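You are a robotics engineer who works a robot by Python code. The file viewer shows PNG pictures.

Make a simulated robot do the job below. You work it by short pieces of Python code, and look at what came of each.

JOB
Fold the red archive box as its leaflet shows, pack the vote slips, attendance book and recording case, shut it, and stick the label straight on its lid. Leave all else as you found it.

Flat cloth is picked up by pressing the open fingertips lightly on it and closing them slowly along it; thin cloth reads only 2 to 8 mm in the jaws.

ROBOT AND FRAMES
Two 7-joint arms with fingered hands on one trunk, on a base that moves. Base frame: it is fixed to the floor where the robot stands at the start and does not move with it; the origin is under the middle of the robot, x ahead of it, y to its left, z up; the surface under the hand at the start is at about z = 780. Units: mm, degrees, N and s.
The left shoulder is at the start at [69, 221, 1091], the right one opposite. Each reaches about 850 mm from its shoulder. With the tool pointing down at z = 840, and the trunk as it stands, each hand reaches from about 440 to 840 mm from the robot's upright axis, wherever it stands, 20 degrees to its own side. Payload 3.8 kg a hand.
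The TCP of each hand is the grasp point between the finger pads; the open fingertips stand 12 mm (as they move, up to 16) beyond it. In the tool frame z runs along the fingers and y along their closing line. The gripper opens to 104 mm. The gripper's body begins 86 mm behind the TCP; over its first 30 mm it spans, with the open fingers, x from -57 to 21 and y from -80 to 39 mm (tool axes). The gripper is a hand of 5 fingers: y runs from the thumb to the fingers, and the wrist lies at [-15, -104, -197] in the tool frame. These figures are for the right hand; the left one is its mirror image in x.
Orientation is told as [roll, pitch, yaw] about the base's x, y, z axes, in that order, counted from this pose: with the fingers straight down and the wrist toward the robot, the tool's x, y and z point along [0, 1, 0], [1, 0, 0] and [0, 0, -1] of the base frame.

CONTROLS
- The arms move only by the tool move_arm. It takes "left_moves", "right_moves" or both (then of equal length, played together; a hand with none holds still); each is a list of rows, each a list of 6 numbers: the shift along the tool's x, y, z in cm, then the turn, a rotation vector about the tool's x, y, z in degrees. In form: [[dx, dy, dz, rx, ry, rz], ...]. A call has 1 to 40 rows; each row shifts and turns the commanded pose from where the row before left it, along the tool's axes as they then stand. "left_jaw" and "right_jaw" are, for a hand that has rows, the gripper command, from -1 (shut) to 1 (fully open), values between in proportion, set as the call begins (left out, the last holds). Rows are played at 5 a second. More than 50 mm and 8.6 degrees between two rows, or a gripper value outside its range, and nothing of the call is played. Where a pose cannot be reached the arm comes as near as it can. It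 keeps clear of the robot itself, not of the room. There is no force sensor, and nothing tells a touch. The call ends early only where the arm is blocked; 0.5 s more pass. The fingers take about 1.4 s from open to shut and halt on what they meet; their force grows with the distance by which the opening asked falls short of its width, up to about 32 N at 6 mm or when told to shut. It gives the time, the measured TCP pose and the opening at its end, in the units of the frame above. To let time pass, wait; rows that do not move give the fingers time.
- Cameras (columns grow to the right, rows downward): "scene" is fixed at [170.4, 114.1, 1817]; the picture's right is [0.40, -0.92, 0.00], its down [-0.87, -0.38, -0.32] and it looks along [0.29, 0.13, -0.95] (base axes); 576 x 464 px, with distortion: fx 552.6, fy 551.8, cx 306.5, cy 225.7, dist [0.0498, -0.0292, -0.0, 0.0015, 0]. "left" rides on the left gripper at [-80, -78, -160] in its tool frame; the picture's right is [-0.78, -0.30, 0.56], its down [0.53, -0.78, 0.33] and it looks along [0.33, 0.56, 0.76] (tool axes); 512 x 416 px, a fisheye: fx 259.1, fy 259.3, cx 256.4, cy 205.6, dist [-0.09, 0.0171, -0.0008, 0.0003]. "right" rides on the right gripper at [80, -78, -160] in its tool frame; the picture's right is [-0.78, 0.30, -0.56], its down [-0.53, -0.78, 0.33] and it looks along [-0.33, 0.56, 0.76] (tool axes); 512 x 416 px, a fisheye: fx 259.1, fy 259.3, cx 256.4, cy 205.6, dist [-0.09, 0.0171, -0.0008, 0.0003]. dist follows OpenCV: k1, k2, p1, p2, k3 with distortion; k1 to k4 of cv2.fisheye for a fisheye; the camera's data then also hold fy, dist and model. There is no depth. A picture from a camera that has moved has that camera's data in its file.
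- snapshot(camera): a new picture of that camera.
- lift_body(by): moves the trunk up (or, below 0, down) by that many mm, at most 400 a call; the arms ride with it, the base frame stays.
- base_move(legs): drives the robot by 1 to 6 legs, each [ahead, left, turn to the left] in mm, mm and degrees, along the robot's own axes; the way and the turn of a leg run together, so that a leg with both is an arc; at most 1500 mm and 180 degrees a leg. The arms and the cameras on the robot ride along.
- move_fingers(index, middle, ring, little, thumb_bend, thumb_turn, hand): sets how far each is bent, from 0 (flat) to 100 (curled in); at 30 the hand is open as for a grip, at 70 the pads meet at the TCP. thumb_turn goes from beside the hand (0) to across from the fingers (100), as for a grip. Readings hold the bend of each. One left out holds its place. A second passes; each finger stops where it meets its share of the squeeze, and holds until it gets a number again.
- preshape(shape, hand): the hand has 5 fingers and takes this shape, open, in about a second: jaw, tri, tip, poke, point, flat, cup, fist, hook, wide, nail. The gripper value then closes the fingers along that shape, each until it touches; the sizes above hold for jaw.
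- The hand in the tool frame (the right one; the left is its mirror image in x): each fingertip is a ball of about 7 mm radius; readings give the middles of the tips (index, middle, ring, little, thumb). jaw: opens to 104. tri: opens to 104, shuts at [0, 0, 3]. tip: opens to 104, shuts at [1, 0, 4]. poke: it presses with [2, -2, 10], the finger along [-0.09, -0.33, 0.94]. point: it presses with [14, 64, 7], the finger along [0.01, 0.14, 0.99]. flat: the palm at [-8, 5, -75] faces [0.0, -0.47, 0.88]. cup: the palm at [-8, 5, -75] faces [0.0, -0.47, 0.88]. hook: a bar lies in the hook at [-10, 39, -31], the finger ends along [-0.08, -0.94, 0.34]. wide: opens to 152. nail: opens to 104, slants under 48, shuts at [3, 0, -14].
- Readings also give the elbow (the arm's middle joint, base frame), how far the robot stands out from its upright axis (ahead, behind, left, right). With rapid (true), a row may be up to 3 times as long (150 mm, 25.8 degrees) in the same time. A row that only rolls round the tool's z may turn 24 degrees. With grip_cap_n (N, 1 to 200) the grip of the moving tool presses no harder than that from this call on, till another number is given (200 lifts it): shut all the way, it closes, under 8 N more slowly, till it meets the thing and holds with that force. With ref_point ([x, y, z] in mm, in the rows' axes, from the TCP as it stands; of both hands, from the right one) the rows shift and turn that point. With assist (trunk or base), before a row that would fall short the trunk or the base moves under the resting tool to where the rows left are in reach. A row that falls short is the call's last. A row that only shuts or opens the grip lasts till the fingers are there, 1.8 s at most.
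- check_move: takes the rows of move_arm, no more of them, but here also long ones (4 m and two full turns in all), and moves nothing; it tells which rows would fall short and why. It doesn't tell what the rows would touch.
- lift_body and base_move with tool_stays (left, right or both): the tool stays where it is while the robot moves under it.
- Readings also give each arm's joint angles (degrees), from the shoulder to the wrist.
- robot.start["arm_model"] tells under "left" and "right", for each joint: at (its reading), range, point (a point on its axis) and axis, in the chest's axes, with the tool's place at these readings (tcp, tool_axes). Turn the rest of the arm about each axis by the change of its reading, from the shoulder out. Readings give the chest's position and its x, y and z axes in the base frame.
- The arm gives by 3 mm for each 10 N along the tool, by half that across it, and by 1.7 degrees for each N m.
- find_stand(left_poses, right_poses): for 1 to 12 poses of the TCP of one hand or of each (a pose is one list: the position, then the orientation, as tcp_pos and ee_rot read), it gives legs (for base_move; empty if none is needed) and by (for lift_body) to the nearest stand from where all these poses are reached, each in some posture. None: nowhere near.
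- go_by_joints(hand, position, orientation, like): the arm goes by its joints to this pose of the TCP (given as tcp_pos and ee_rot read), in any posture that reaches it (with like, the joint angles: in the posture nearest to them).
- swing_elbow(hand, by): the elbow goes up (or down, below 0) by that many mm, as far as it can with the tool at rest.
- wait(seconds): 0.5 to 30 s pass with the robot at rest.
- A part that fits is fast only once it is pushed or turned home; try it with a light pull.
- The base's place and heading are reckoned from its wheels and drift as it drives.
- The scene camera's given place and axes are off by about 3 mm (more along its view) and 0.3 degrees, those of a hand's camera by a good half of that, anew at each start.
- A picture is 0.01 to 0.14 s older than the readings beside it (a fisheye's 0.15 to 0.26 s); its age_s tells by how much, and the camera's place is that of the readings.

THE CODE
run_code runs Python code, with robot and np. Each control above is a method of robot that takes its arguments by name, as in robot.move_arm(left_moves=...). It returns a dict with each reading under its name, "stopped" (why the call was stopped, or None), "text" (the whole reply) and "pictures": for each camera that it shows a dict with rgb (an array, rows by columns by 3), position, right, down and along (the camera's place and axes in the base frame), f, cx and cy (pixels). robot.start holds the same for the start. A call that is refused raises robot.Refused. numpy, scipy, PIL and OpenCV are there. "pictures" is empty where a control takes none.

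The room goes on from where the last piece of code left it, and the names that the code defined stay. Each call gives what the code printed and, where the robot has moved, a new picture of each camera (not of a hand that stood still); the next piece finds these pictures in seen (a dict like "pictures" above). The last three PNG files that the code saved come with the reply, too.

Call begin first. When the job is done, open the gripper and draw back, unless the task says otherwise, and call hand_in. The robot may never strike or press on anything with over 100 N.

Request:
begin()

```text
The code runs in /workdir/runs/start0.
time_s: 0.0
left_tcp_pos: [343.7, 452.1, 937.7]
left_ee_rot: [0.0, 0.0, 0.0]
left_finger_gap: 103.5
left_shape: jaw
left_bend: [30.0, 30.0, 30.0, 30.0, 30.0, 97.0]
left_fingertips: [[-6.4, 58.3, 2.9], [10.9, 59.0, 4.1], [28.0, 60.2, -0.6], [43.5, 57.1, -18.5], [-0.2, -58.6, 1.9]]
left_joint angles: [-8.8, 42.1, 60.1, 133.1, 68.2, -101.0, -0.7]
left_elbow: [12.6, 433.9, 900.0]
right_tcp_pos: [581.3, 0.4, 1007.7]
right_ee_rot: [-0.1, -0.1, 0.1]
right_finger_gap: 103.7
right_shape: jaw
right_bend: [30.0, 30.0, 30.0, 30.0, 30.0, 97.0]
right_fingertips: [[6.4, 58.0, 2.7], [-10.4, 59.4, 3.5], [-28.0, 59.8, -0.3], [-42.7, 56.1, -19.3], [-0.4, -59.2, 1.7]]
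right_joint angles: [89.3, 15.3, -56.0, 92.8, 41.9, -103.4, 56.5]
right_elbow: [355.7, -272.8, 1044.2]
trunk travel left (down, up): [-175.0, 281.0]
robot x, y, heading: [2.9, -0.3, 0.2]
stands out: [658.0, 316.0, 515.0, 347.0]
chest position: [29.7, -0.1, 1098.5]
chest axes: [[0.9785, 0.0, -0.2061], [0.0, 1.0, -0.0001], [0.2061, 0.0001, 0.9785]]
at 0 s; pictures: scene, right, left
```

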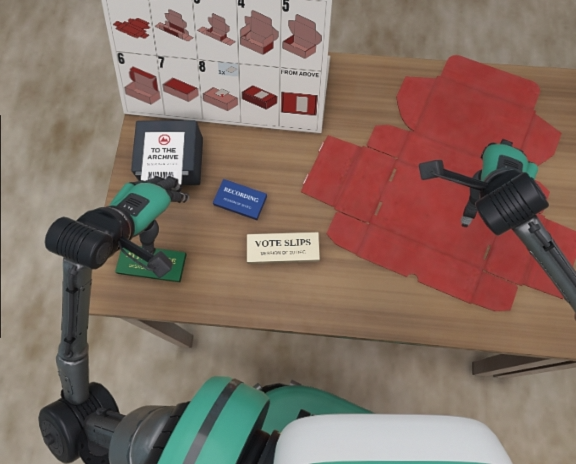

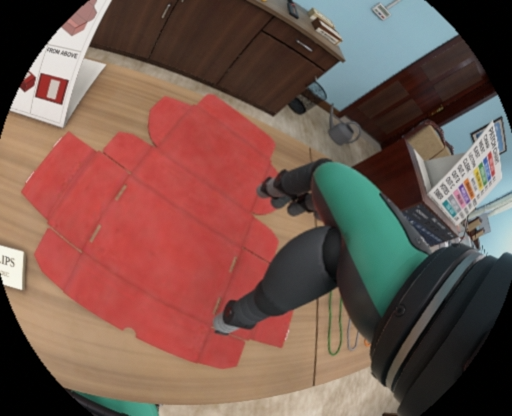

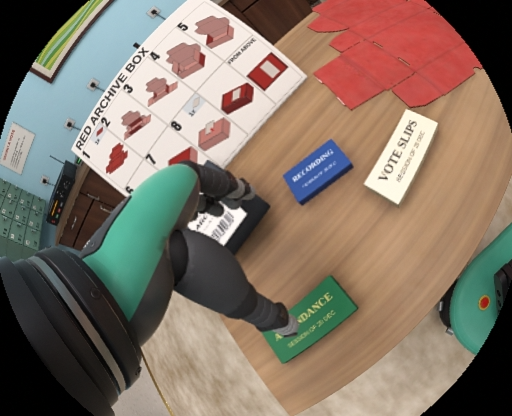

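```python
import numpy as np, cv2, json, time
from PIL import Image
print(robot.start.keys())
for k,p in robot.start['pictures'].items():
    print(k,{a:(b if a!='rgb' else b.shape) for a,b in p.items()})
print(json.dumps(robot.start['arm_model'],default=lambda o:o.tolist())[:4000])
def save(img,name,box=None,s=3):
    if box is not None:
        img=img[box[1]:box[3],box[0]:box[2]]
    im=cv2.resize(img,None,fx=s,fy=s,interpolation=cv2.INTER_CUBIC)
    Image.fromarray(im).save(name)
P=robot.start['pictures']
save(P['scene']['rgb'],'a.png',(90,0,350,150),5)
save(P['left']['rgb'],'b.png',(60,0,320,220),5)
save(P['scene']['rgb'],'c.png',(290,40,576,330),4)
```

```text
dict_keys(['stopped', 'text', 'time_s', 'left_tcp_pos', 'left_ee_rot', 'left_finger_gap', 'left_shape', 'left_bend', 'left_fingertips', 'left_joint angles', 'left_elbow', 'right_tcp_pos', 'right_ee_rot', 'right_finger_gap', 'right_shape', 'right_bend', 'right_fingertips', 'right_joint angles', 'right_elbow', 'trunk travel left (down, up)', 'robot x, y, heading', 'stands out', 'chest position', 'chest axes', 'pictures', 'arm_model'])
scene {'position': array([ 170.4,  114.1, 1817. ]), 'right': array([ 0.3957, -0.9184,  0.    ]), 'down': array([-0.8713, -0.3754, -0.316 ]), 'along': array([ 0.2902,  0.1251, -0.9487]), 'f': 552.6, 'cx': 306.5, 'cy': 225.7, 'fy': 551.8, 'dist': array([ 0.0498, -0.0292, -0.    ,  0.0015,  0.    ]), 'model': 'radial', 'age_s': 0.081, 'rgb': (464, 576, 3)}
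right {'position': array([ 501.9,   81.3, 1167.8]), 'right': array([ 0.2955, -0.7766,  0.5563]), 'down': array([-0.7782, -0.5334, -0.3313]), 'along': array([ 0.5541, -0.335 , -0.7621]), 'f': 259.1, 'cx': 256.4, 'cy': 205.6, 'fy': 259.3, 'dist': array([-0.09  ,  0.0171, -0.0008,  0.0003]), 'model': 'fisheye', 'age_s': 0.227, 'rgb': (416, 512, 3)}
left {'position': array([ 267.7,  372.2, 1098.1]), 'right': array([-0.2958, -0.7757, -0.5574]), 'down': array([-0.7774,  0.5346, -0.3314]), 'along': array([ 0.5551,  0.3353, -0.7611]), 'f': 259.1, 'cx': 256.4, 'cy': 205.6, 'fy': 259.3, 'dist': array([-0.09  ,  0.0171, -0.0008,  0.0003]), 'model': 'fisheye', 'age_s': 0.21, 'rgb': (416, 512, 3)}
{"left": {"at": [-8.77, 42.13, 60.11, 133.07, 68.19, -101.0, -0.68], "range": [[-66.0, 170.0], [-23.0, 147.0], [-147.0, 147.0], [2.0, 144.0], [-164.0, 164.0], [-115.0, 115.0], [-172.0, 172.0]], "point": [[39.7, 152.0, 0.2], [39.7, 221.0, 0.2], [29.8, 279.8, -64.0], [23.9, 435.9, -199.0], [85.8, 464.6, -114.0], [197.7, 467.2, 78.9], [239.1, 467.2, 42.8]], "axis": [[0.0, -1.0, -0.0001], [0.9884, 0.0, -0.1522], [0.1129, -0.6709, 0.7329], [0.806, -0.3695, -0.4624], [-0.5016, -0.0116, -0.865], [0.0076, -0.9999, 0.009], [-0.7534, 0.0002, 0.6575]], "slides": [false, false, false, false, false, false, false], "tcp": [340.5, 452.1, -92.6], "tool_axes": [[0.0002, 1.0, 0.0], [0.9785, -0.0002, 0.206], [0.206, -0.0001, -0.9785]]}, "right": {"at": [89.3, 15.31, -56.03, 92.75, 41.94, -103.35, 56.52], "range": [[-66.0, 170.0], [-23.0, 147.0], [-147.0, 147.0], [2.0, 144.0], [-164.0, 164.0], [-115.0, 115.0], [-172.0, 172.0]], "point": [[39.7, -152.2, 0.2], [39.7, -221.2, 0.2], [124.2, -244.4, -0.8], [328.0, -274.7, 13.2], [375.6, -196.2, 72.0], [415.6, -15.1, 196.1], [457.0, -15.1, 159.9]], "axis": [[0.0, -1.0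, -0.0001], [-0.012, 0.0001, -0.9999], [0.9644, -0.2641, -0.0116], [-0.1376, -0.539, 0.831], [0.1792, 0.8116, 0.556], [0.5487, -0.5515, 0.6283], [0.7531, -0.0001, -0.6579]], "slides": [false, false, false, false, false, false, false], "tcp": [558.3, -0.2, 24.5], "tool_axes": [[0.0, 1.0, -0.0001], [0.9786, 0.0, 0.2055], [0.2055, -0.0001, -0.9786]]}}
at 0 s; pictures: a.png, b.png, c.png
```

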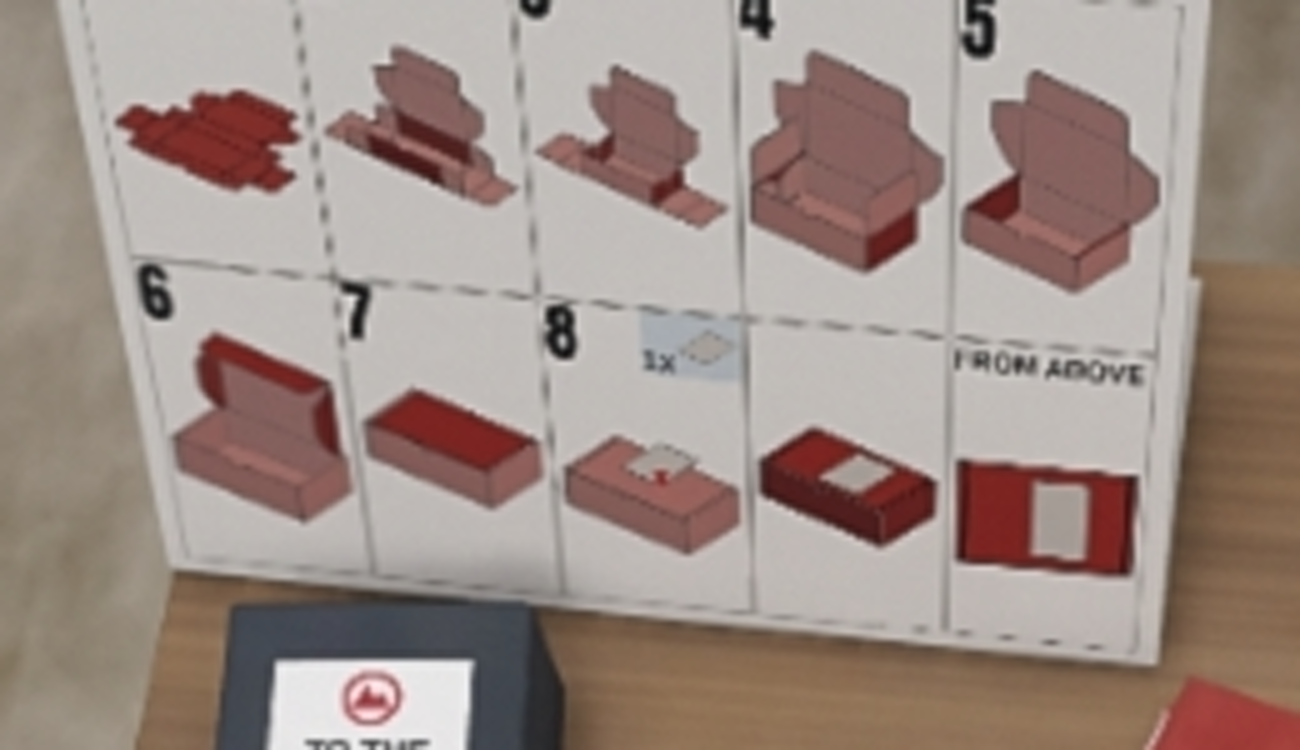

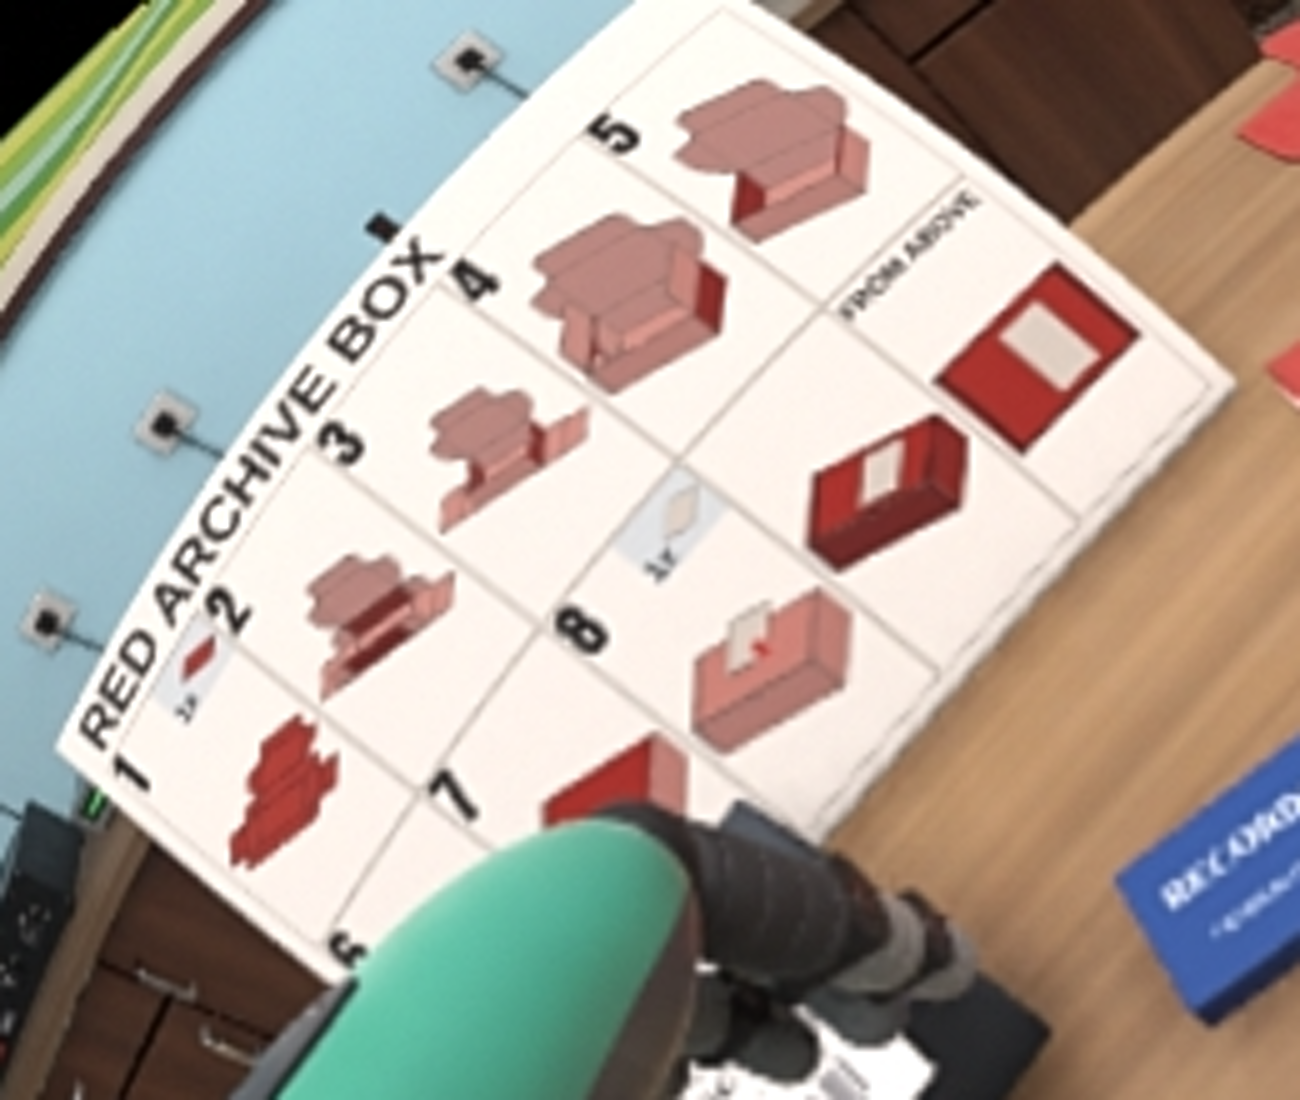

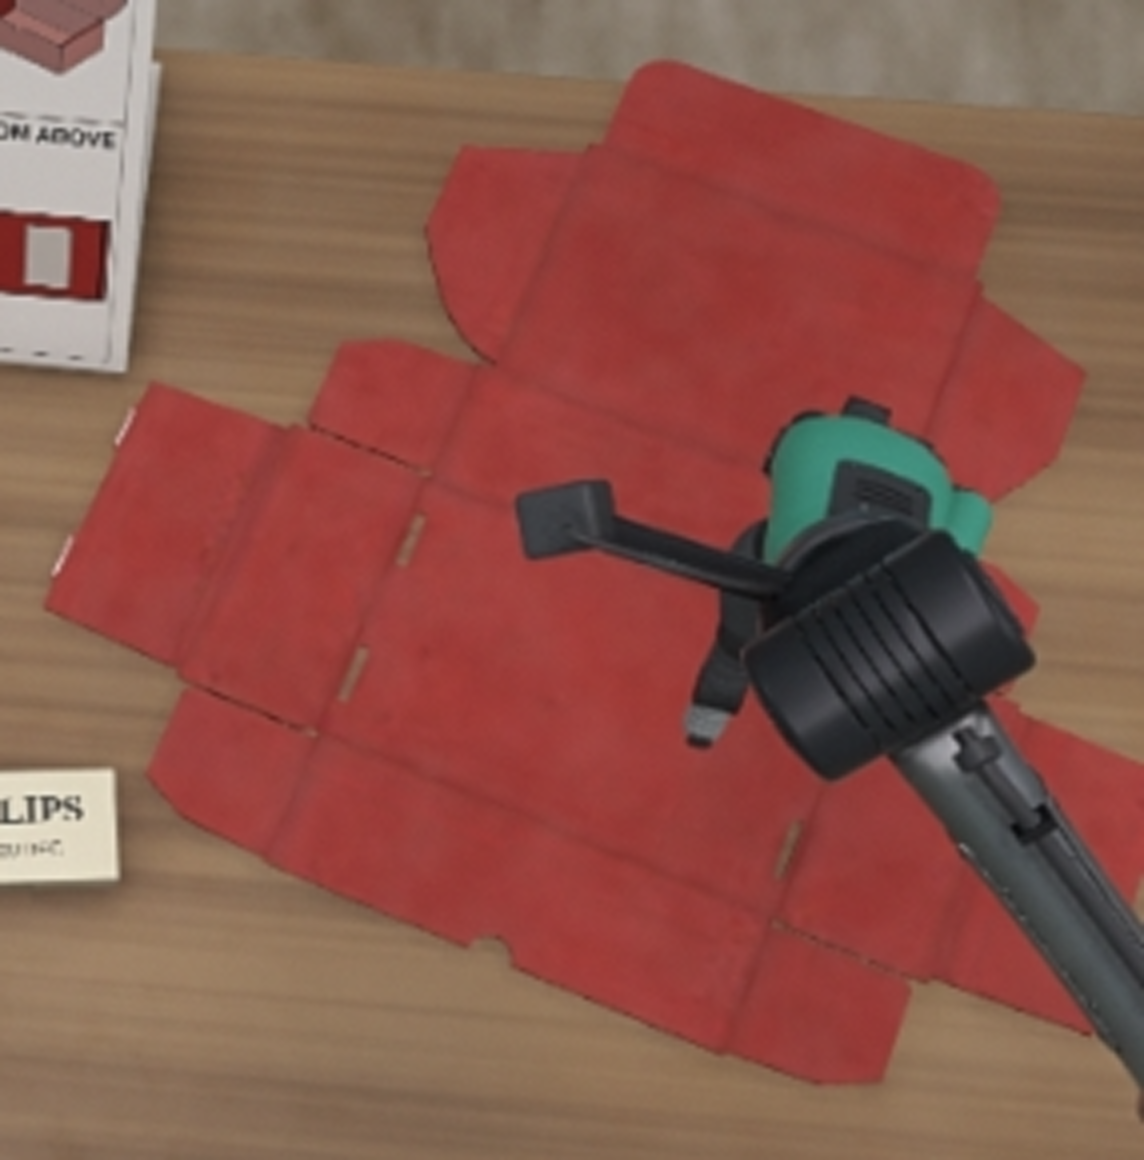

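```python
lib = r'''
import numpy as np, cv2, json, time
from PIL import Image
from scipy.spatial.transform import Rotation as Rot, Slerp
np.set_printoptions(precision=1,suppress=True,linewidth=160)
R0=np.array([[0,1,0],[1,0,0],[0,0,-1.]])
def rpy2R(r): return Rot.from_euler('xyz',r,degrees=True).as_matrix()@R0
def R2rpy(R): return Rot.from_matrix(R@R0.T).as_euler('xyz',degrees=True)
def rot(axis,deg):
    a=np.array(axis,float); a/=np.linalg.norm(a)
    return Rot.from_rotvec(a*np.radians(deg)).as_matrix()
def save(img,name,box=None,s=3):
    if box is not None:
        img=img[box[1]:box[3],box[0]:box[2]]
    im=cv2.resize(img,None,fx=s,fy=s,interpolation=cv2.INTER_CUBIC)
    Image.fromarray(im).save(name)
def camR(c):
    M=np.array([c['right'],c['down'],c['along']],float)
    U,_,Vt=np.linalg.svd(M); return U@Vt
def proj(c,X):
    X=np.asarray(X,float); sh=X.shape[:-1]; X=X.reshape(-1,3)
    Q=(X-c['position'])@camR(c).T
    d=c['dist']
    if c['model']=='fisheye':
        r=np.hypot(Q[:,0],Q[:,1])+1e-9; th=np.arctan2(r,Q[:,2])
        td=th*(1+d[0]*th**2+d[1]*th**4+d[2]*th**6+d[3]*th**8)
        x=td*Q[:,0]/r; y=td*Q[:,1]/r
    else:
        a=Q[:,0]/Q[:,2]; b=Q[:,1]/Q[:,2]; r2=a*a+b*b
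        r2c=np.minimum(r2,1.0)
        k=1+d[0]*r2c+d[1]*r2c**2+d[4]*r2c**3
        x=a*k+2*d[2]*a*b+d[3]*(r2+2*a*a); y=b*k+d[2]*(r2+2*b*b)+2*d[3]*a*b
    return np.stack([c['f']*x+c['cx'],c['fy']*y+c['cy']],-1).reshape(sh+(2,))
def ray(c,uv):
    uv=np.asarray(uv,float).reshape(-1,2)
    K=np.array([[c['f'],0,c['cx']],[0,c['fy'],c['cy']],[0,0,1]])
    d=np.array(c['dist'],float)
    if c['model']=='fisheye':
        x=(uv[:,0]-c['cx'])/c['f']; y=(uv[:,1]-c['cy'])/c['fy']; td=np.hypot(x,y)+1e-12; th=td.copy()
        for i in range(20):
            f=th*(1+d[0]*th**2+d[1]*th**4+d[2]*th**6+d[3]*th**8)-td
            th-=f/(1+3*d[0]*th**2+5*d[1]*th**4+7*d[2]*th**6+9*d[3]*th**8)
        q=np.stack([np.sin(th)*x/td,np.sin(th)*y/td,np.cos(th)],-1)
    else:
        p=cv2.undistortPoints(uv.reshape(-1,1,2),K,d).reshape(-1,2)
        q=np.c_[p,np.ones(len(p))]; q/=np.linalg.norm(q,axis=1)[:,None]
    return q@camR(c)
def onz(c,uv,z=780):
    d=ray(c,uv); t=(z-c['position'][2])/d[:,2]
    return np.squeeze(c['position']+d*t[:,None])
def tri(obs):
    A=np.zeros((3,3)); b=np.zeros(3)
    for c,uv in obs:
        d=ray(c,uv)[0]; M=np.eye(3)-np.outer(d,d); A+=M; b+=M@c['position']
    X=np.linalg.solve(A,b)
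    return X,[float(np.linalg.norm(proj(c,X)-uv).round(1)) for c,uv in obs]
def ortho(c,x0,x1,y0,y1,z=780,s=1.5,grid=50,name=None):
    # up = +x, left = +y
    xs=x1-np.arange(int((x1-x0)*s))/s; ys=y1-np.arange(int((y1-y0)*s))/s
    X,Y=np.meshgrid(xs,ys,indexing='ij')
    uv=proj(c,np.stack([X,Y,np.full_like(X,z)],-1)).astype(np.float32)
    im=cv2.remap(c['rgb'],uv[...,0],uv[...,1],cv2.INTER_CUBIC)
    if grid:
        ov=im.copy()
        for x in np.arange(np.ceil(x0/grid)*grid,x1,grid):
            r=int(round((x1-x)*s)); cv2.line(ov,(0,r),(im.shape[1],r),(255,255,255),1)
        for y in np.arange(np.ceil(y0/grid)*grid,y1,grid):
            q=int(round((y1-y)*s)); cv2.line(ov,(q,0),(q,im.shape[0]),(255,255,255),1)
        im=cv2.addWeighted(im,.75,ov,.25,0)
        for x in np.arange(np.ceil(x0/grid)*grid,x1,grid):
            cv2.putText(im,str(int(x)),(2,int((x1-x)*s)-2),0,0.45,(255,255,0),1)
        for y in np.arange(np.ceil(y0/grid)*grid,y1,grid):
            cv2.putText(im,str(int(y)),(int((y1-y)*s)+2,12),0,0.45,(255,255,0),1)
    if name: Image.fromarray(im).save(name)
    return im
def persp(c,target,fov=50,W=1000,H=800,up=(0,0,1),name=None):
    a=np.array(target,float)-c['position']; a/=np.linalg.norm(a)
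    r=np.cross(a,up); r/=np.linalg.norm(r); d=np.cross(a,r)
    f=W/2/np.tan(np.radians(fov/2))
    u,v=np.meshgrid(np.arange(W)-W/2,np.arange(H)-H/2)
    X=c['position']+(a*f+u[...,None]*r+v[...,None]*d)
    uv=proj(c,X).astype(np.float32)
    im=cv2.remap(c['rgb'],uv[...,0],uv[...,1],cv2.INTER_CUBIC)
    if name: Image.fromarray(im).save(name)
    return dict(position=c['position'],right=r,down=d,along=a,f=f,fy=f,cx=W/2,cy=H/2,dist=np.zeros(5),model='radial',rgb=im)
'''
open('lib0.py','w').write(lib); exec(lib)
ortho(P['scene'],150,1050,-500,700,s=1.1,name='a.png')
ortho(P['right'],150,1050,-700,500,s=1.1,name='b.png')
print(robot.start['text'][:300])
```

```text
time_s: 0.0
left_tcp_pos: [343.7, 452.1, 937.7]
left_ee_rot: [0.0, 0.0, 0.0]
left_finger_gap: 103.5
left_shape: jaw
left_bend: [30.0, 30.0, 30.0, 30.0, 30.0, 97.0]
left_fingertips: [[-6.4, 58.3, 2.9], [10.9, 59.0, 4.1], [28.0, 60.2, -0.6], [43.5, 57.1, -18.5], [-0.2, -58.6, 1.9]]
left_joint angles:
at 0 s; pictures: a.png, b.png
```

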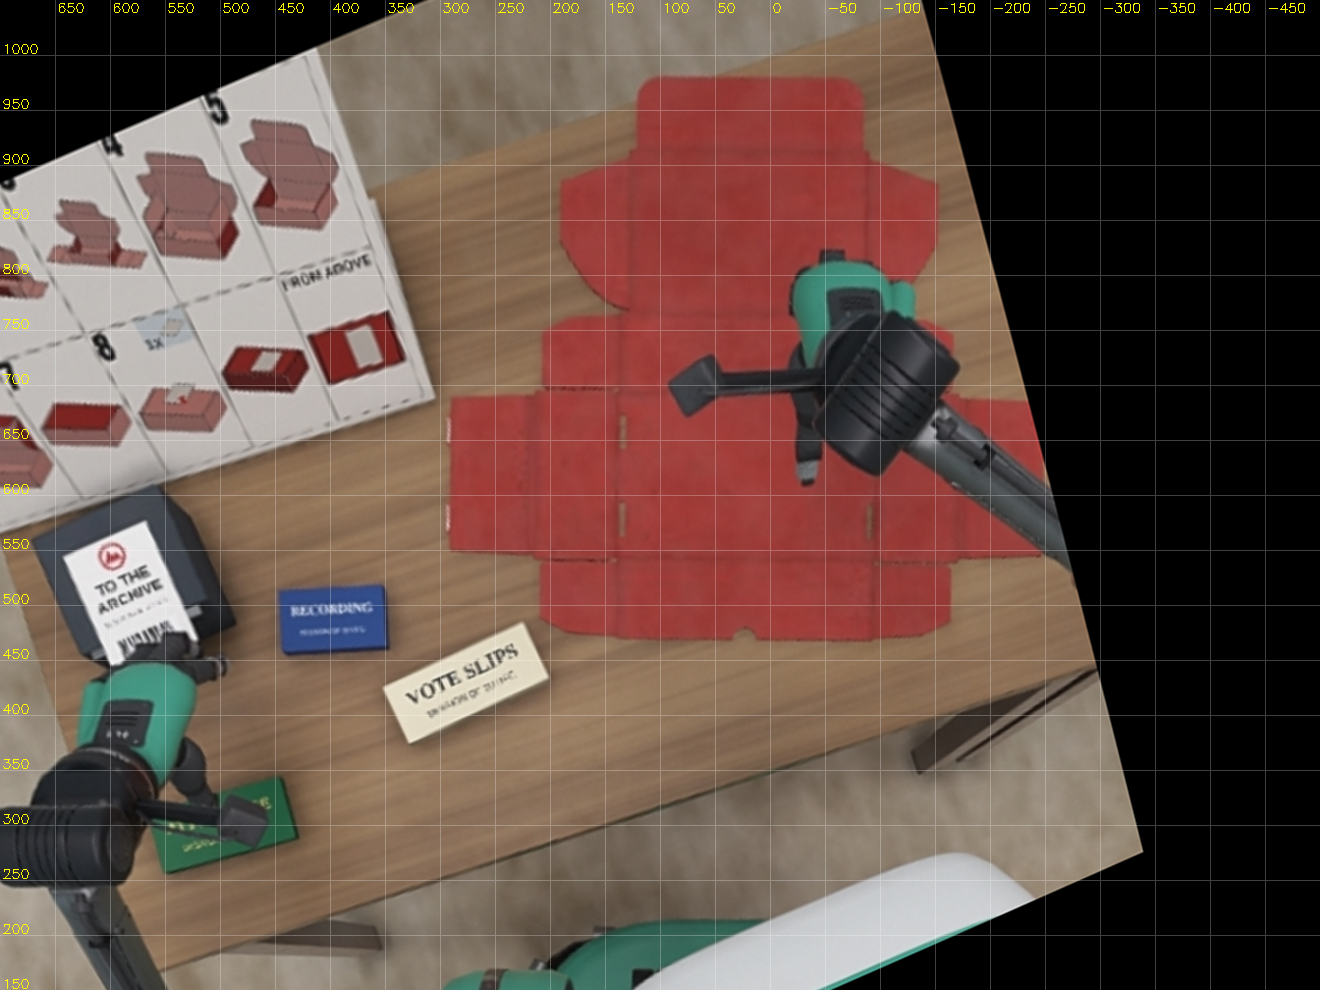

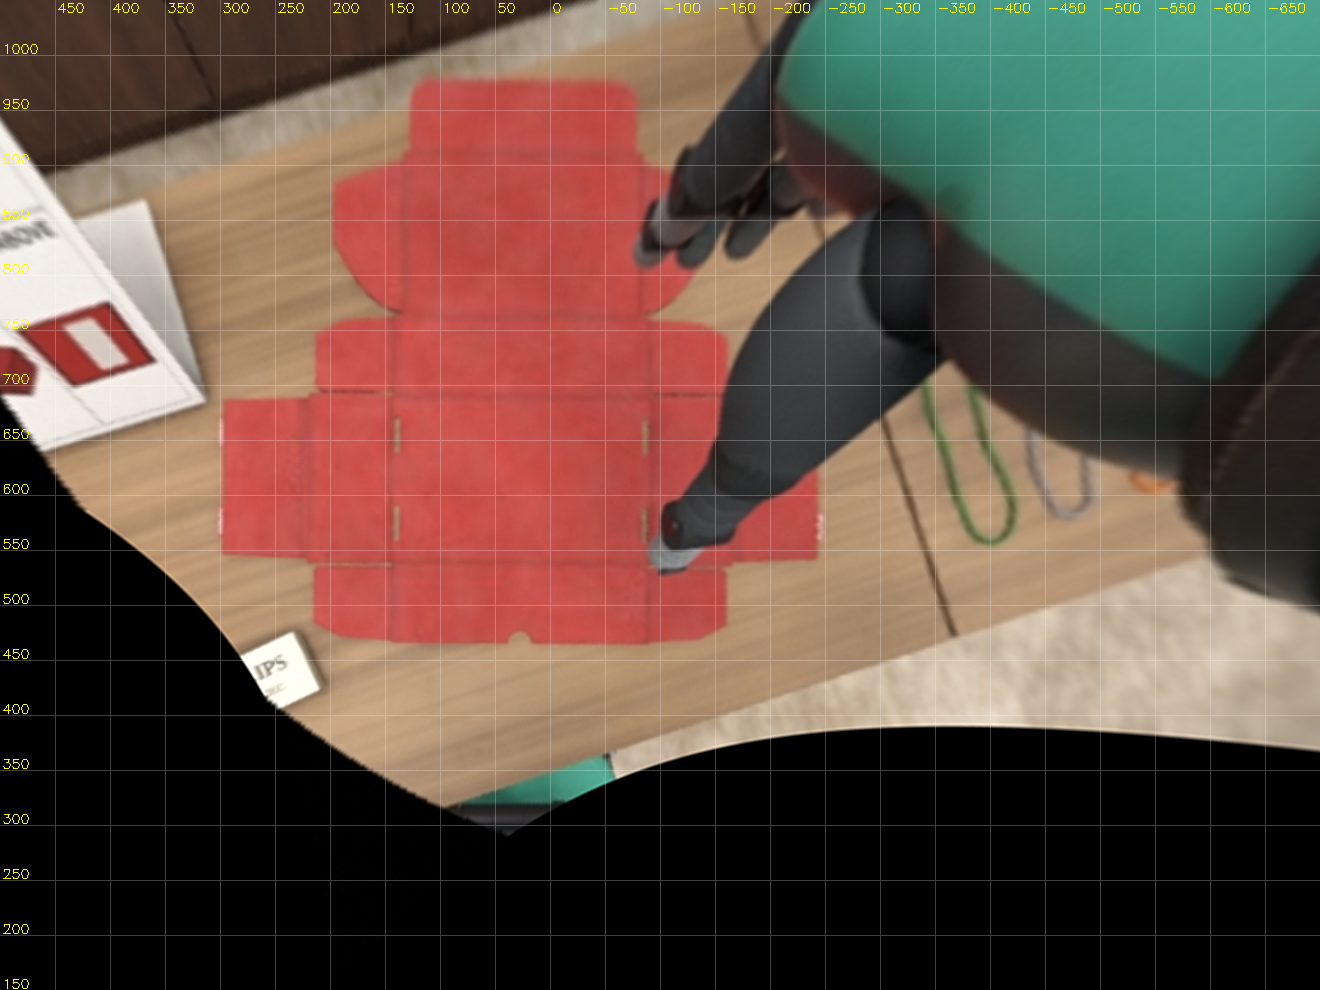

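```python
lib = r'''
S=dict(robot.start) if 'S' not in globals() else S
PIC={} if 'PIC' not in globals() else PIC
def meas(h): return np.array(S[h+'_tcp_pos'],float),rpy2R(S[h+'_ee_rot'])
if 'CMD' not in globals(): CMD={h:meas(h) for h in ('left','right')}
def upd(r):
    for k,v in r.items():
        if k!='pictures': S[k]=v
    for k,v in (r.get('pictures') or {}).items(): PIC[k]=v
    if r.get('stopped'): print('STOPPED:',r['stopped'])
    return r
def sync(h=None):
    for k in ([h] if h else ('left','right')): CMD[k]=meas(k)
def show(hs=('left','right'),j=False):
    for h in hs:
        p,R=meas(h)
        e=np.degrees(Rot.from_matrix(R@CMD[h][1].T).as_rotvec())
        print(h,p,np.array(S[h+'_ee_rot']),'err',p-CMD[h][0],e,'gap',S[h+'_finger_gap'],S[h+'_bend'], S[h+'_joint angles'] if j else '')
def tips(h):
    p,R=meas(h); return p+np.array(S[h+'_fingertips'])@R.T
def interp(a,b,n,ref=np.zeros(3)):
    rv=Rot.from_matrix(b[1]@a[1].T).as_rotvec(); out=[]
    qa=a[0]+a[1]@ref; qb=b[0]+b[1]@ref
    for i in range(1,n+1):
        t=i/n; R=Rot.from_rotvec(rv*t).as_matrix()@a[1]
        out.append((qa+(qb-qa)*t-R@ref,R))
    return out
def nsteps(a,b,mm,deg):
    return max(1,int(np.ceil(max(np.linalg.norm(b[0]-a[0])/mm,np.degrees(Rot.from_matrix(b[1]@a[1].T).magnitude())/deg)-1e-6)))
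def torows(start,poses):
    rows=[];p,R=start
    for q,Q in poses:
        rows.append([float(v) for v in np.r_[R.T@(q-p)/10,np.degrees(Rot.from_matrix(R.T@Q).as_rotvec())]]); p,R=q,Q
    return rows
def mk(p,R):
    R=np.asarray(R,float)
    return (np.array(p,float),R if R.shape==(3,3) else rpy2R(R))
def dense(L=None,Rr=None,mm=30,deg=7):
    way={h:[mk(*w) for w in W] for h,W in (('left',L),('right',Rr)) if W is not None}
    n=max(len(w) for w in way.values())
    for h in way: way[h]+= [way[h][-1]]*(n-len(way[h]))
    cur={h:CMD[h] for h in way}; out={h:[] for h in way}
    for i in range(n):
        k=max(nsteps(cur[h],way[h][i],mm,deg) for h in way)
        for h in way:
            out[h]+=interp(cur[h],way[h][i],k); cur[h]=way[h][i]
    return out
def go(L=None,Rr=None,mm=30,deg=7,lj=None,rj=None,quiet=False,**kw):
    out=dense(L,Rr,mm,deg); N=len(next(iter(out.values())))
    for i in range(0,N,40):
        args={h+'_moves':torows(CMD[h],out[h][i:i+40]) for h in out}
        if lj is not None and 'left' in out: args['left_jaw']=lj
        if rj is not None and 'right' in out: args['right_jaw']=rj
        r=upd(robot.move_arm(**args,**kw))
        for h in out: CMD[h]=out[h][i:i+40][-1]
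        if r['stopped']:
            show(list(out),True); print(r['text'][:400])
            for h in out: sync(h)
            return False
    if not quiet: show(list(out))
    return True
def go1(h,W,**kw):
    j=kw.pop('jaw',None)
    return go(L=W,lj=j,**kw) if h=='left' else go(Rr=W,rj=j,**kw)
def rel(h,d,**kw):
    return go1(h,[(CMD[h][0]+np.array(d,float),CMD[h][1])],**kw)
def chk(L=None,Rr=None,mm=60,deg=15):
    out=dense(L,Rr,mm,deg)
    r=robot.check_move(**{h+'_moves':torows(CMD[h],out[h][:40]) for h in out})
    print(len(next(iter(out.values()))),r['text'] if isinstance(r,dict) else r); return r
def snap(c):
    upd(robot.snapshot(camera=c)); return PIC[c]
def fing(h,**kw):
    r=upd(robot.move_fingers(hand=h,**kw)); return r
def shape(h,s): return upd(robot.preshape(shape=s,hand=h))
'''
open('lib1.py','w').write(lib); exec(lib)
r=chk(Rr=[([450,-350,1020],[0,0,0])]); print(r.keys())
go(Rr=[([450,-350,1020],[0,0,0])],L=[([330,452,1020],[0,0,0])])
print(S['text'])
```

```text
7 every row is in reach
right fingertips at the last pose, as now bent (base frame): [[508.0, -344.0, 1017.0], [509.0, -361.0, 1016.0], [509.0, -378.0, 1020.0], [507.0, -393.0, 1039.0], [391.0, -350.0, 1018.0]]
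dict_keys(['stopped', 'text', 'every row is in reach', 'right fingertips at the last pose, as now bent (base frame)', 'pictures'])
left [ 331.2  453.6 1021.7] [0.  0.1 0. ] err [1.2 1.6 1.7] [0.  0.1 0. ] gap 103.5 [30.0, 30.0, 30.0, 30.0, 30.0, 97.0] 
right [ 450.2 -347.5 1020. ] [-0.1  0.   0.2] err [0.2 2.5 0. ] [-0.1 -0.   0.2] gap 103.9 [30.0, 30.0, 30.0, 30.0, 30.0, 97.0] 
time_s: 3.2
left_tcp_pos: [331.2, 453.6, 1021.7]
left_ee_rot: [0.0, 0.1, 0.0]
left_finger_gap: 103.5
left_shape: jaw
left_bend: [30.0, 30.0, 30.0, 30.0, 30.0, 97.0]
left_fingertips: [[-6.4, 58.3, 2.9], [10.9, 59.0, 4.1], [28.0, 60.2, -0.6], [43.5, 57.1, -18.5], [-0.2, -58.6, 1.9]]
left_joint angles: [-14.8, 56.8, 74.1, 129.6, 83.2, -103.9, 7.6]
left_elbow: [14.4, 479.1, 963.9]
right_tcp_pos: [450.2, -347.5, 1020.0]
right_ee_rot: [-0.1, 0.0, 0.2]
right_finger_gap: 103.9
right_shape: jaw
right_bend: [30.0, 30.0, 30.0, 30.0, 30.0, 97.0]
right_fingertips: [[6.4, 58.0, 2.7], [-10.4, 59.4, 3.5], [-28.0, 59.8, -0.3], [-42.7, 56.1, -19.3], [-0.4, -59.2, 1.7]]
right_joint angles: [60.5, 97.7, -26.6, 125.8, 87.5, -73.5, 33.6]
right_elbow: [66.6, -512.0, 1128.4]
left joints allow a turn about the tool's z of: [90.0, -60.0]
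right joints allow a turn about the tool's z of: [40.0, -110.0]
trunk travel left (down, up): [-175.0, 281.0]
robot x, y, heading: [3.0, -0.3, 0.2]
stands out: [527.0, 316.0, 540.0, 582.0]
chest position: [30.6, -0.1, 1098.0]
chest axes: [[0.9781, 0.0, -0.2079], [-0.0001, 1.0, -0.0001], [0.2079, 0.0001, 0.9781]]
at 3 s; pictures: scene, right, left
```

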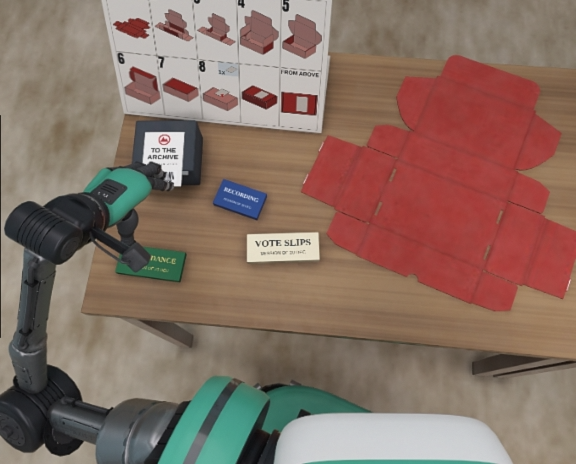

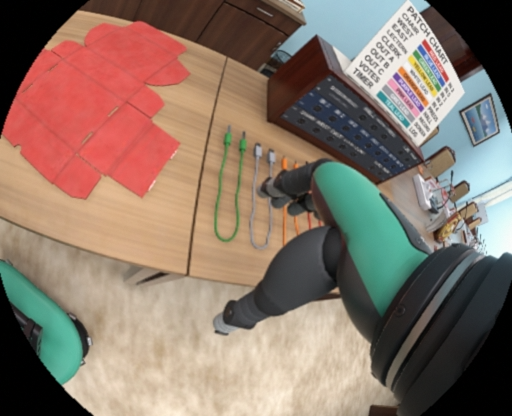

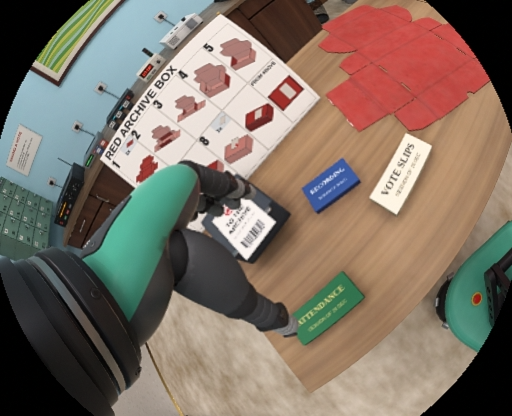

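```python
PIC.update(seen); SC0=seen['scene']; L1=seen['left']
ortho(seen['scene'],420,1000,-280,340,s=2.2,name='a.png')
go(L=[([500,470,1000],[0,-20,0])])
c=PIC['left']; L2=c
persp(c,[700,500,920],fov=80,W=1400,H=1000,name='b.png');
```

```text
left [ 500.1  471.5 1000.1] [ -0.1 -19.7  -0.2] err [0.1 1.5 0.1] [-0.1  0.3 -0.2] gap 103.5 [30.0, 30.0, 30.0, 30.0, 30.0, 97.0]
at 5 s; pictures: scene, left, a.png, b.png
```

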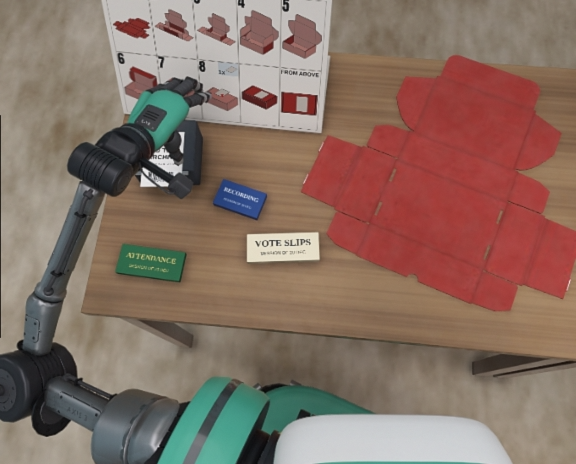

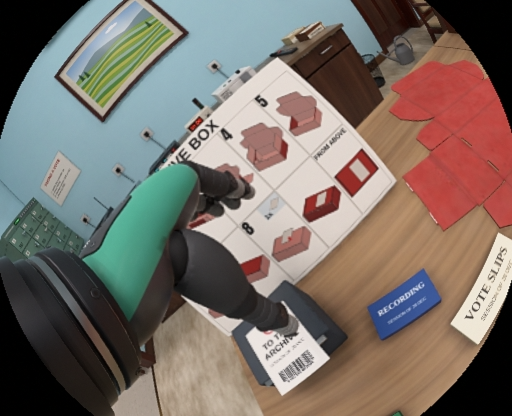

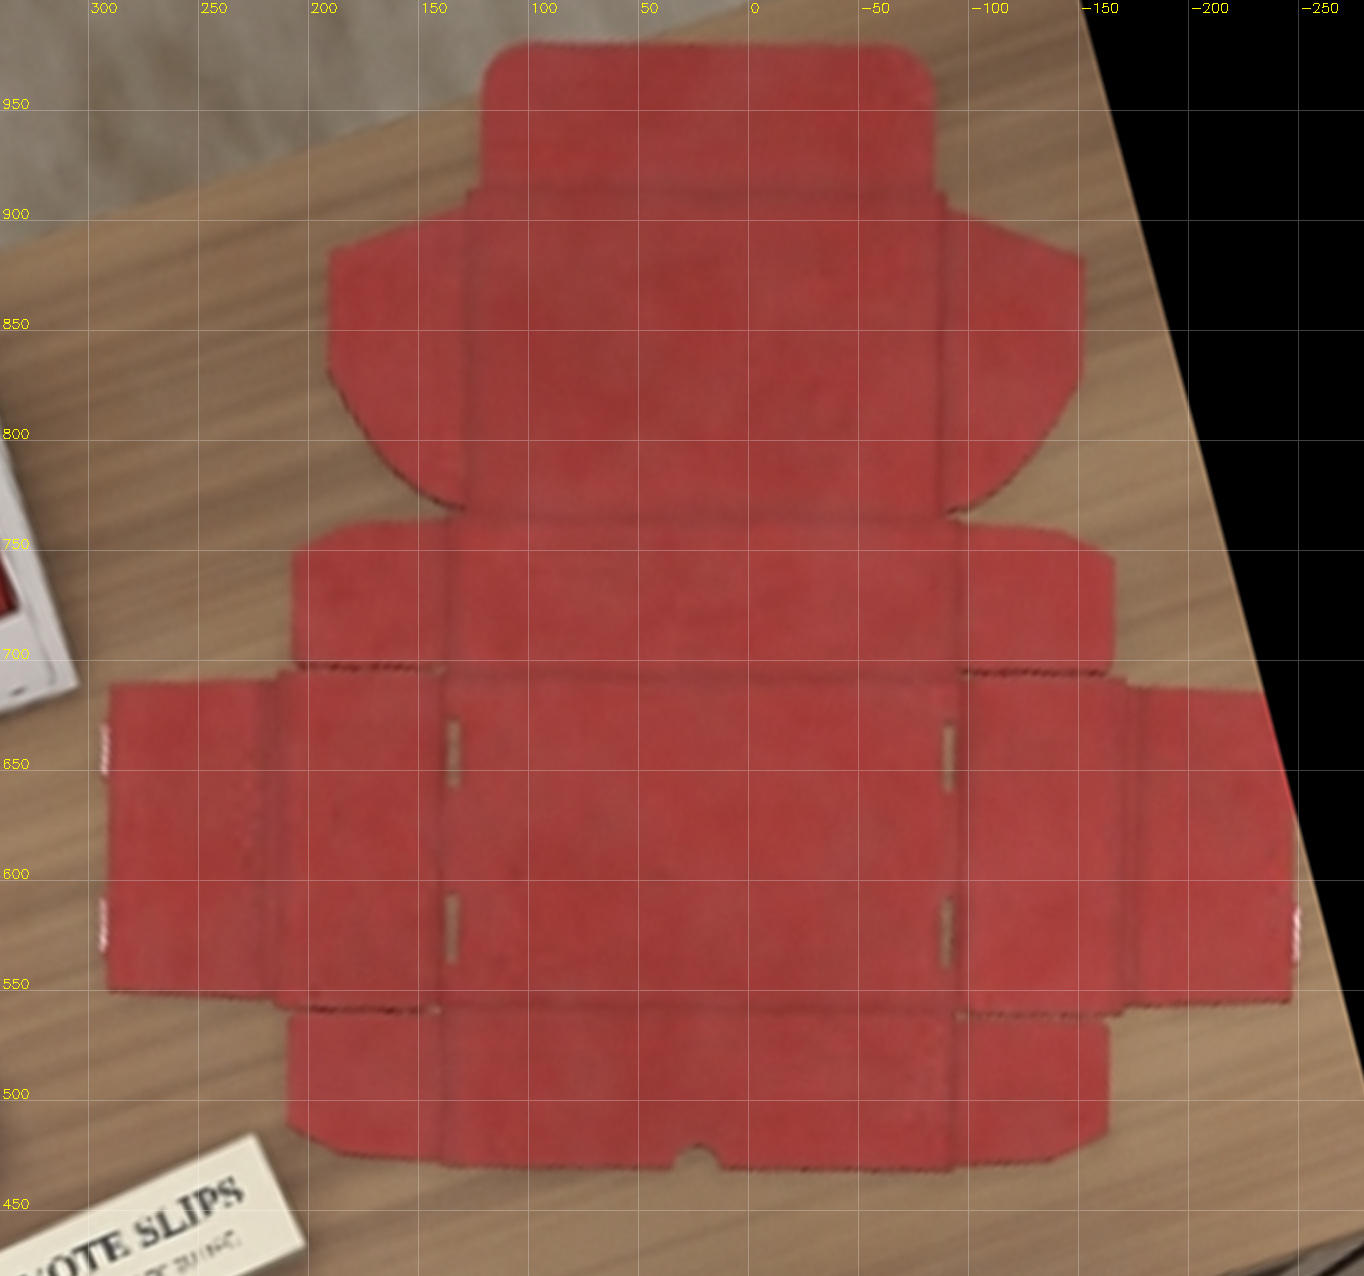

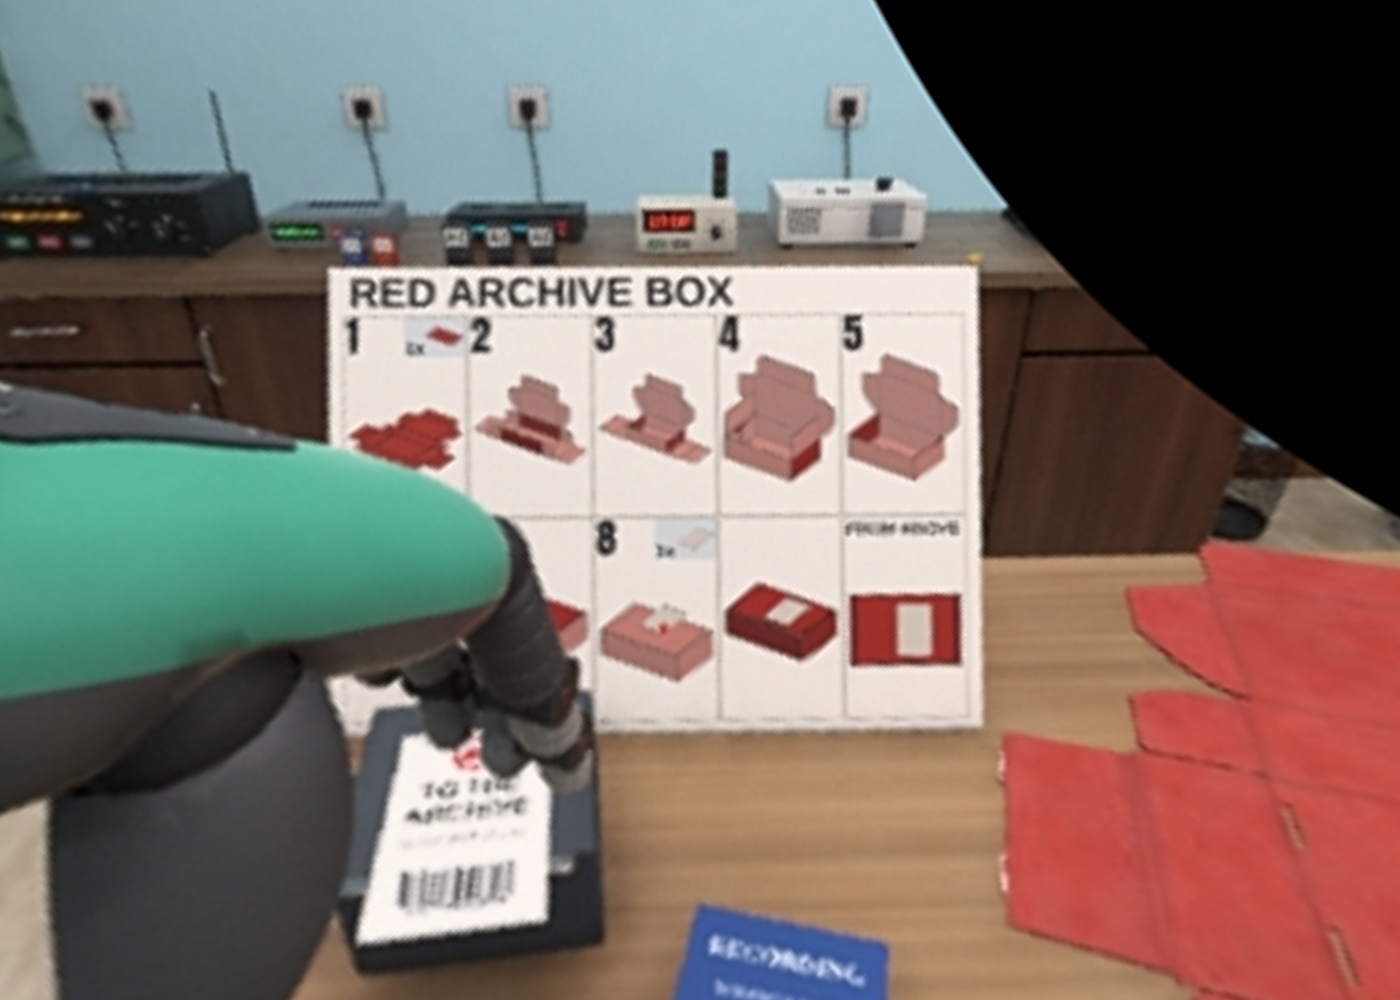

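```python
SC1=seen['scene']
go(L=[([500,620,1000],[0,-30,10])])
c=PIC['left']; L3=c
persp(c,[690,510,900],fov=70,W=1400,H=1100,name='b.png');
```

```text
left [ 499.2  621.  1003.7] [  0.  -29.8  10. ] err [-0.8  1.   3.7] [-0.   0.2  0. ] gap 103.5 [30.0, 30.0, 30.0, 30.0, 30.0, 97.0]
at 7 s; pictures: scene, left, b.png
```

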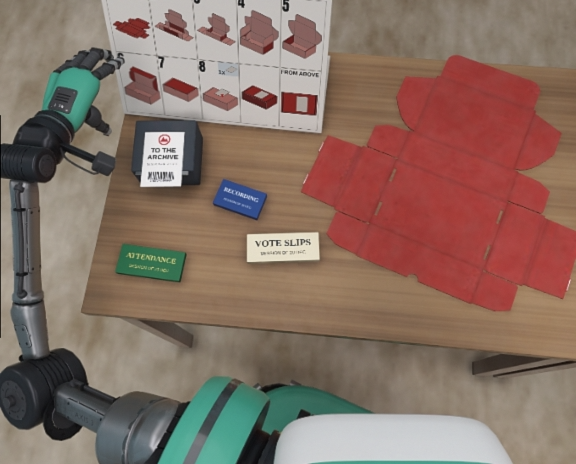

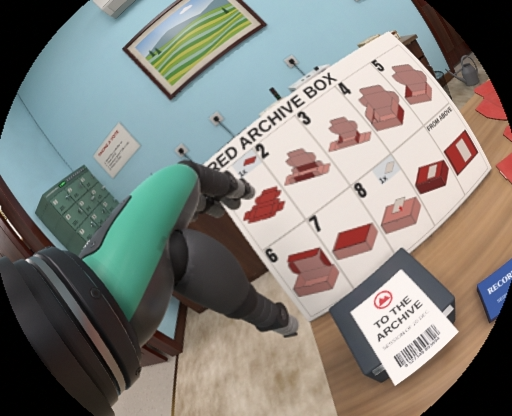

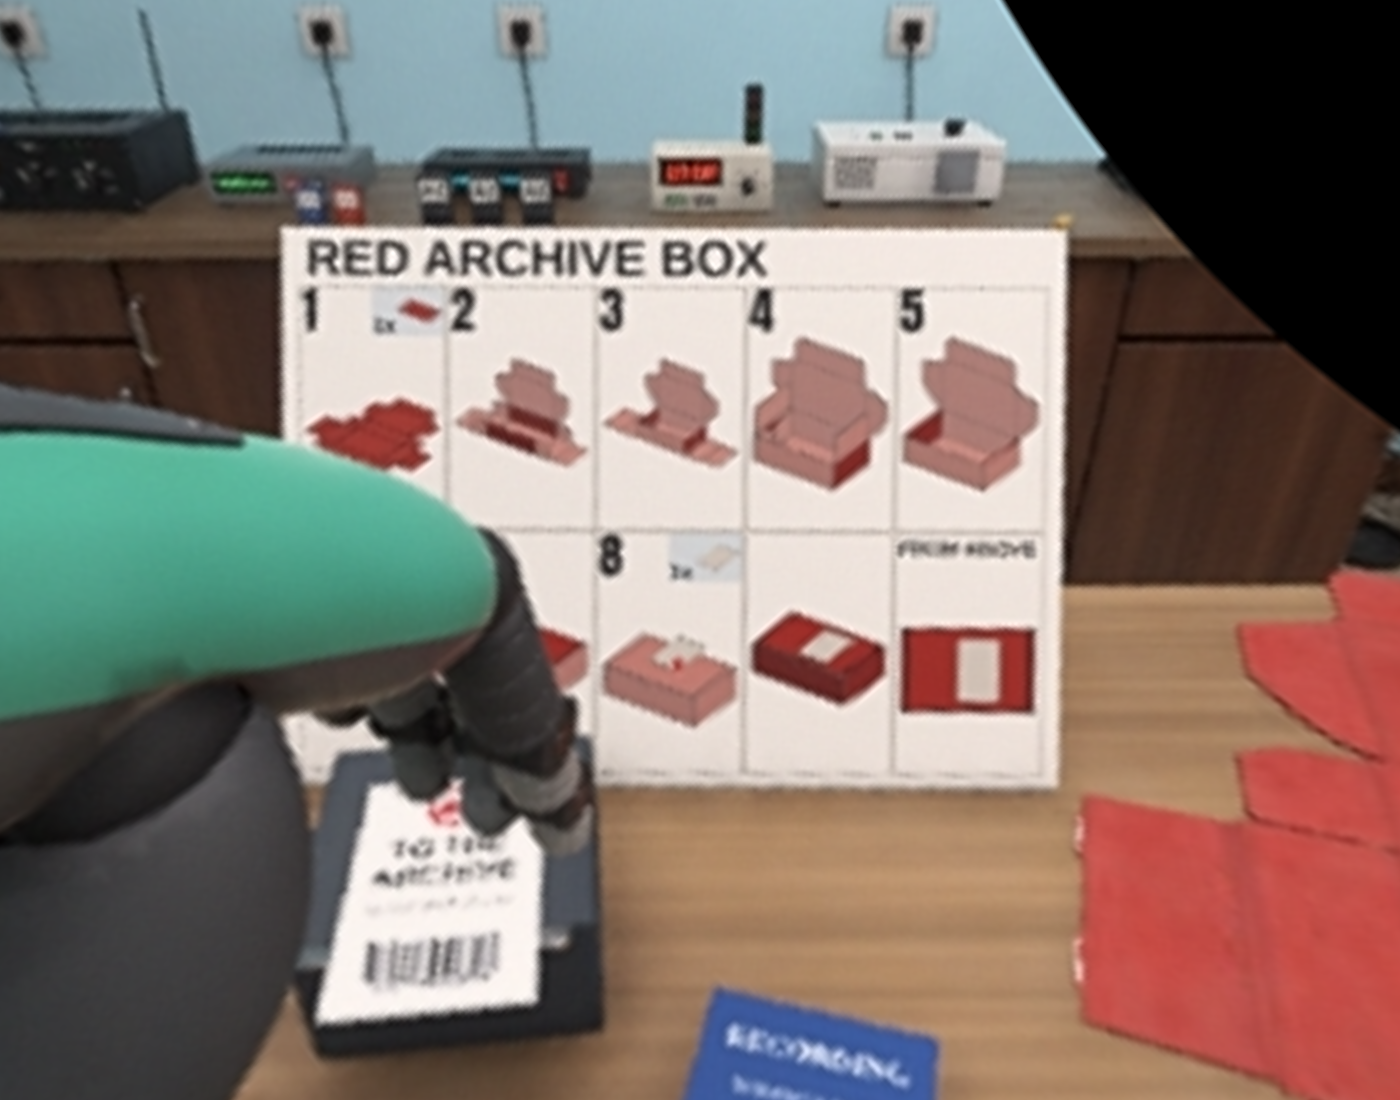

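```python
print(L2['position'],L3['position'],seen['left']['position'], L2 is L3)
print(L3.get('age_s'), np.abs(L3['rgb'].astype(int)-seen['left']['rgb']).mean())
L3=seen['left']; SC2=seen['scene']
persp(L3,[690,530,900],fov=75,W=1400,H=1100,name='b.png');
print(S['text'][-300:])
```

```text
[ 253.8  372.9 1182.3] [ 253.8  372.9 1182.3] [ 369.7  517.4 1102.6] True
0.208 43.828438000801285
ts allow a turn about the tool's z of: [140.0, -190.0]
trunk travel left (down, up): [-175.0, 281.0]
robot x, y, heading: [2.9, -0.3, 0.2]
stands out: [563.0, 316.0, 679.0, 583.0]
chest position: [29.8, -0.5, 1098.1]
chest axes: [[0.9784, 0.0, -0.2066], [0.0, 1.0, 0.0001], [0.2066, -0.0001, 0.9784]]
at 7 s; pictures: b.png
```

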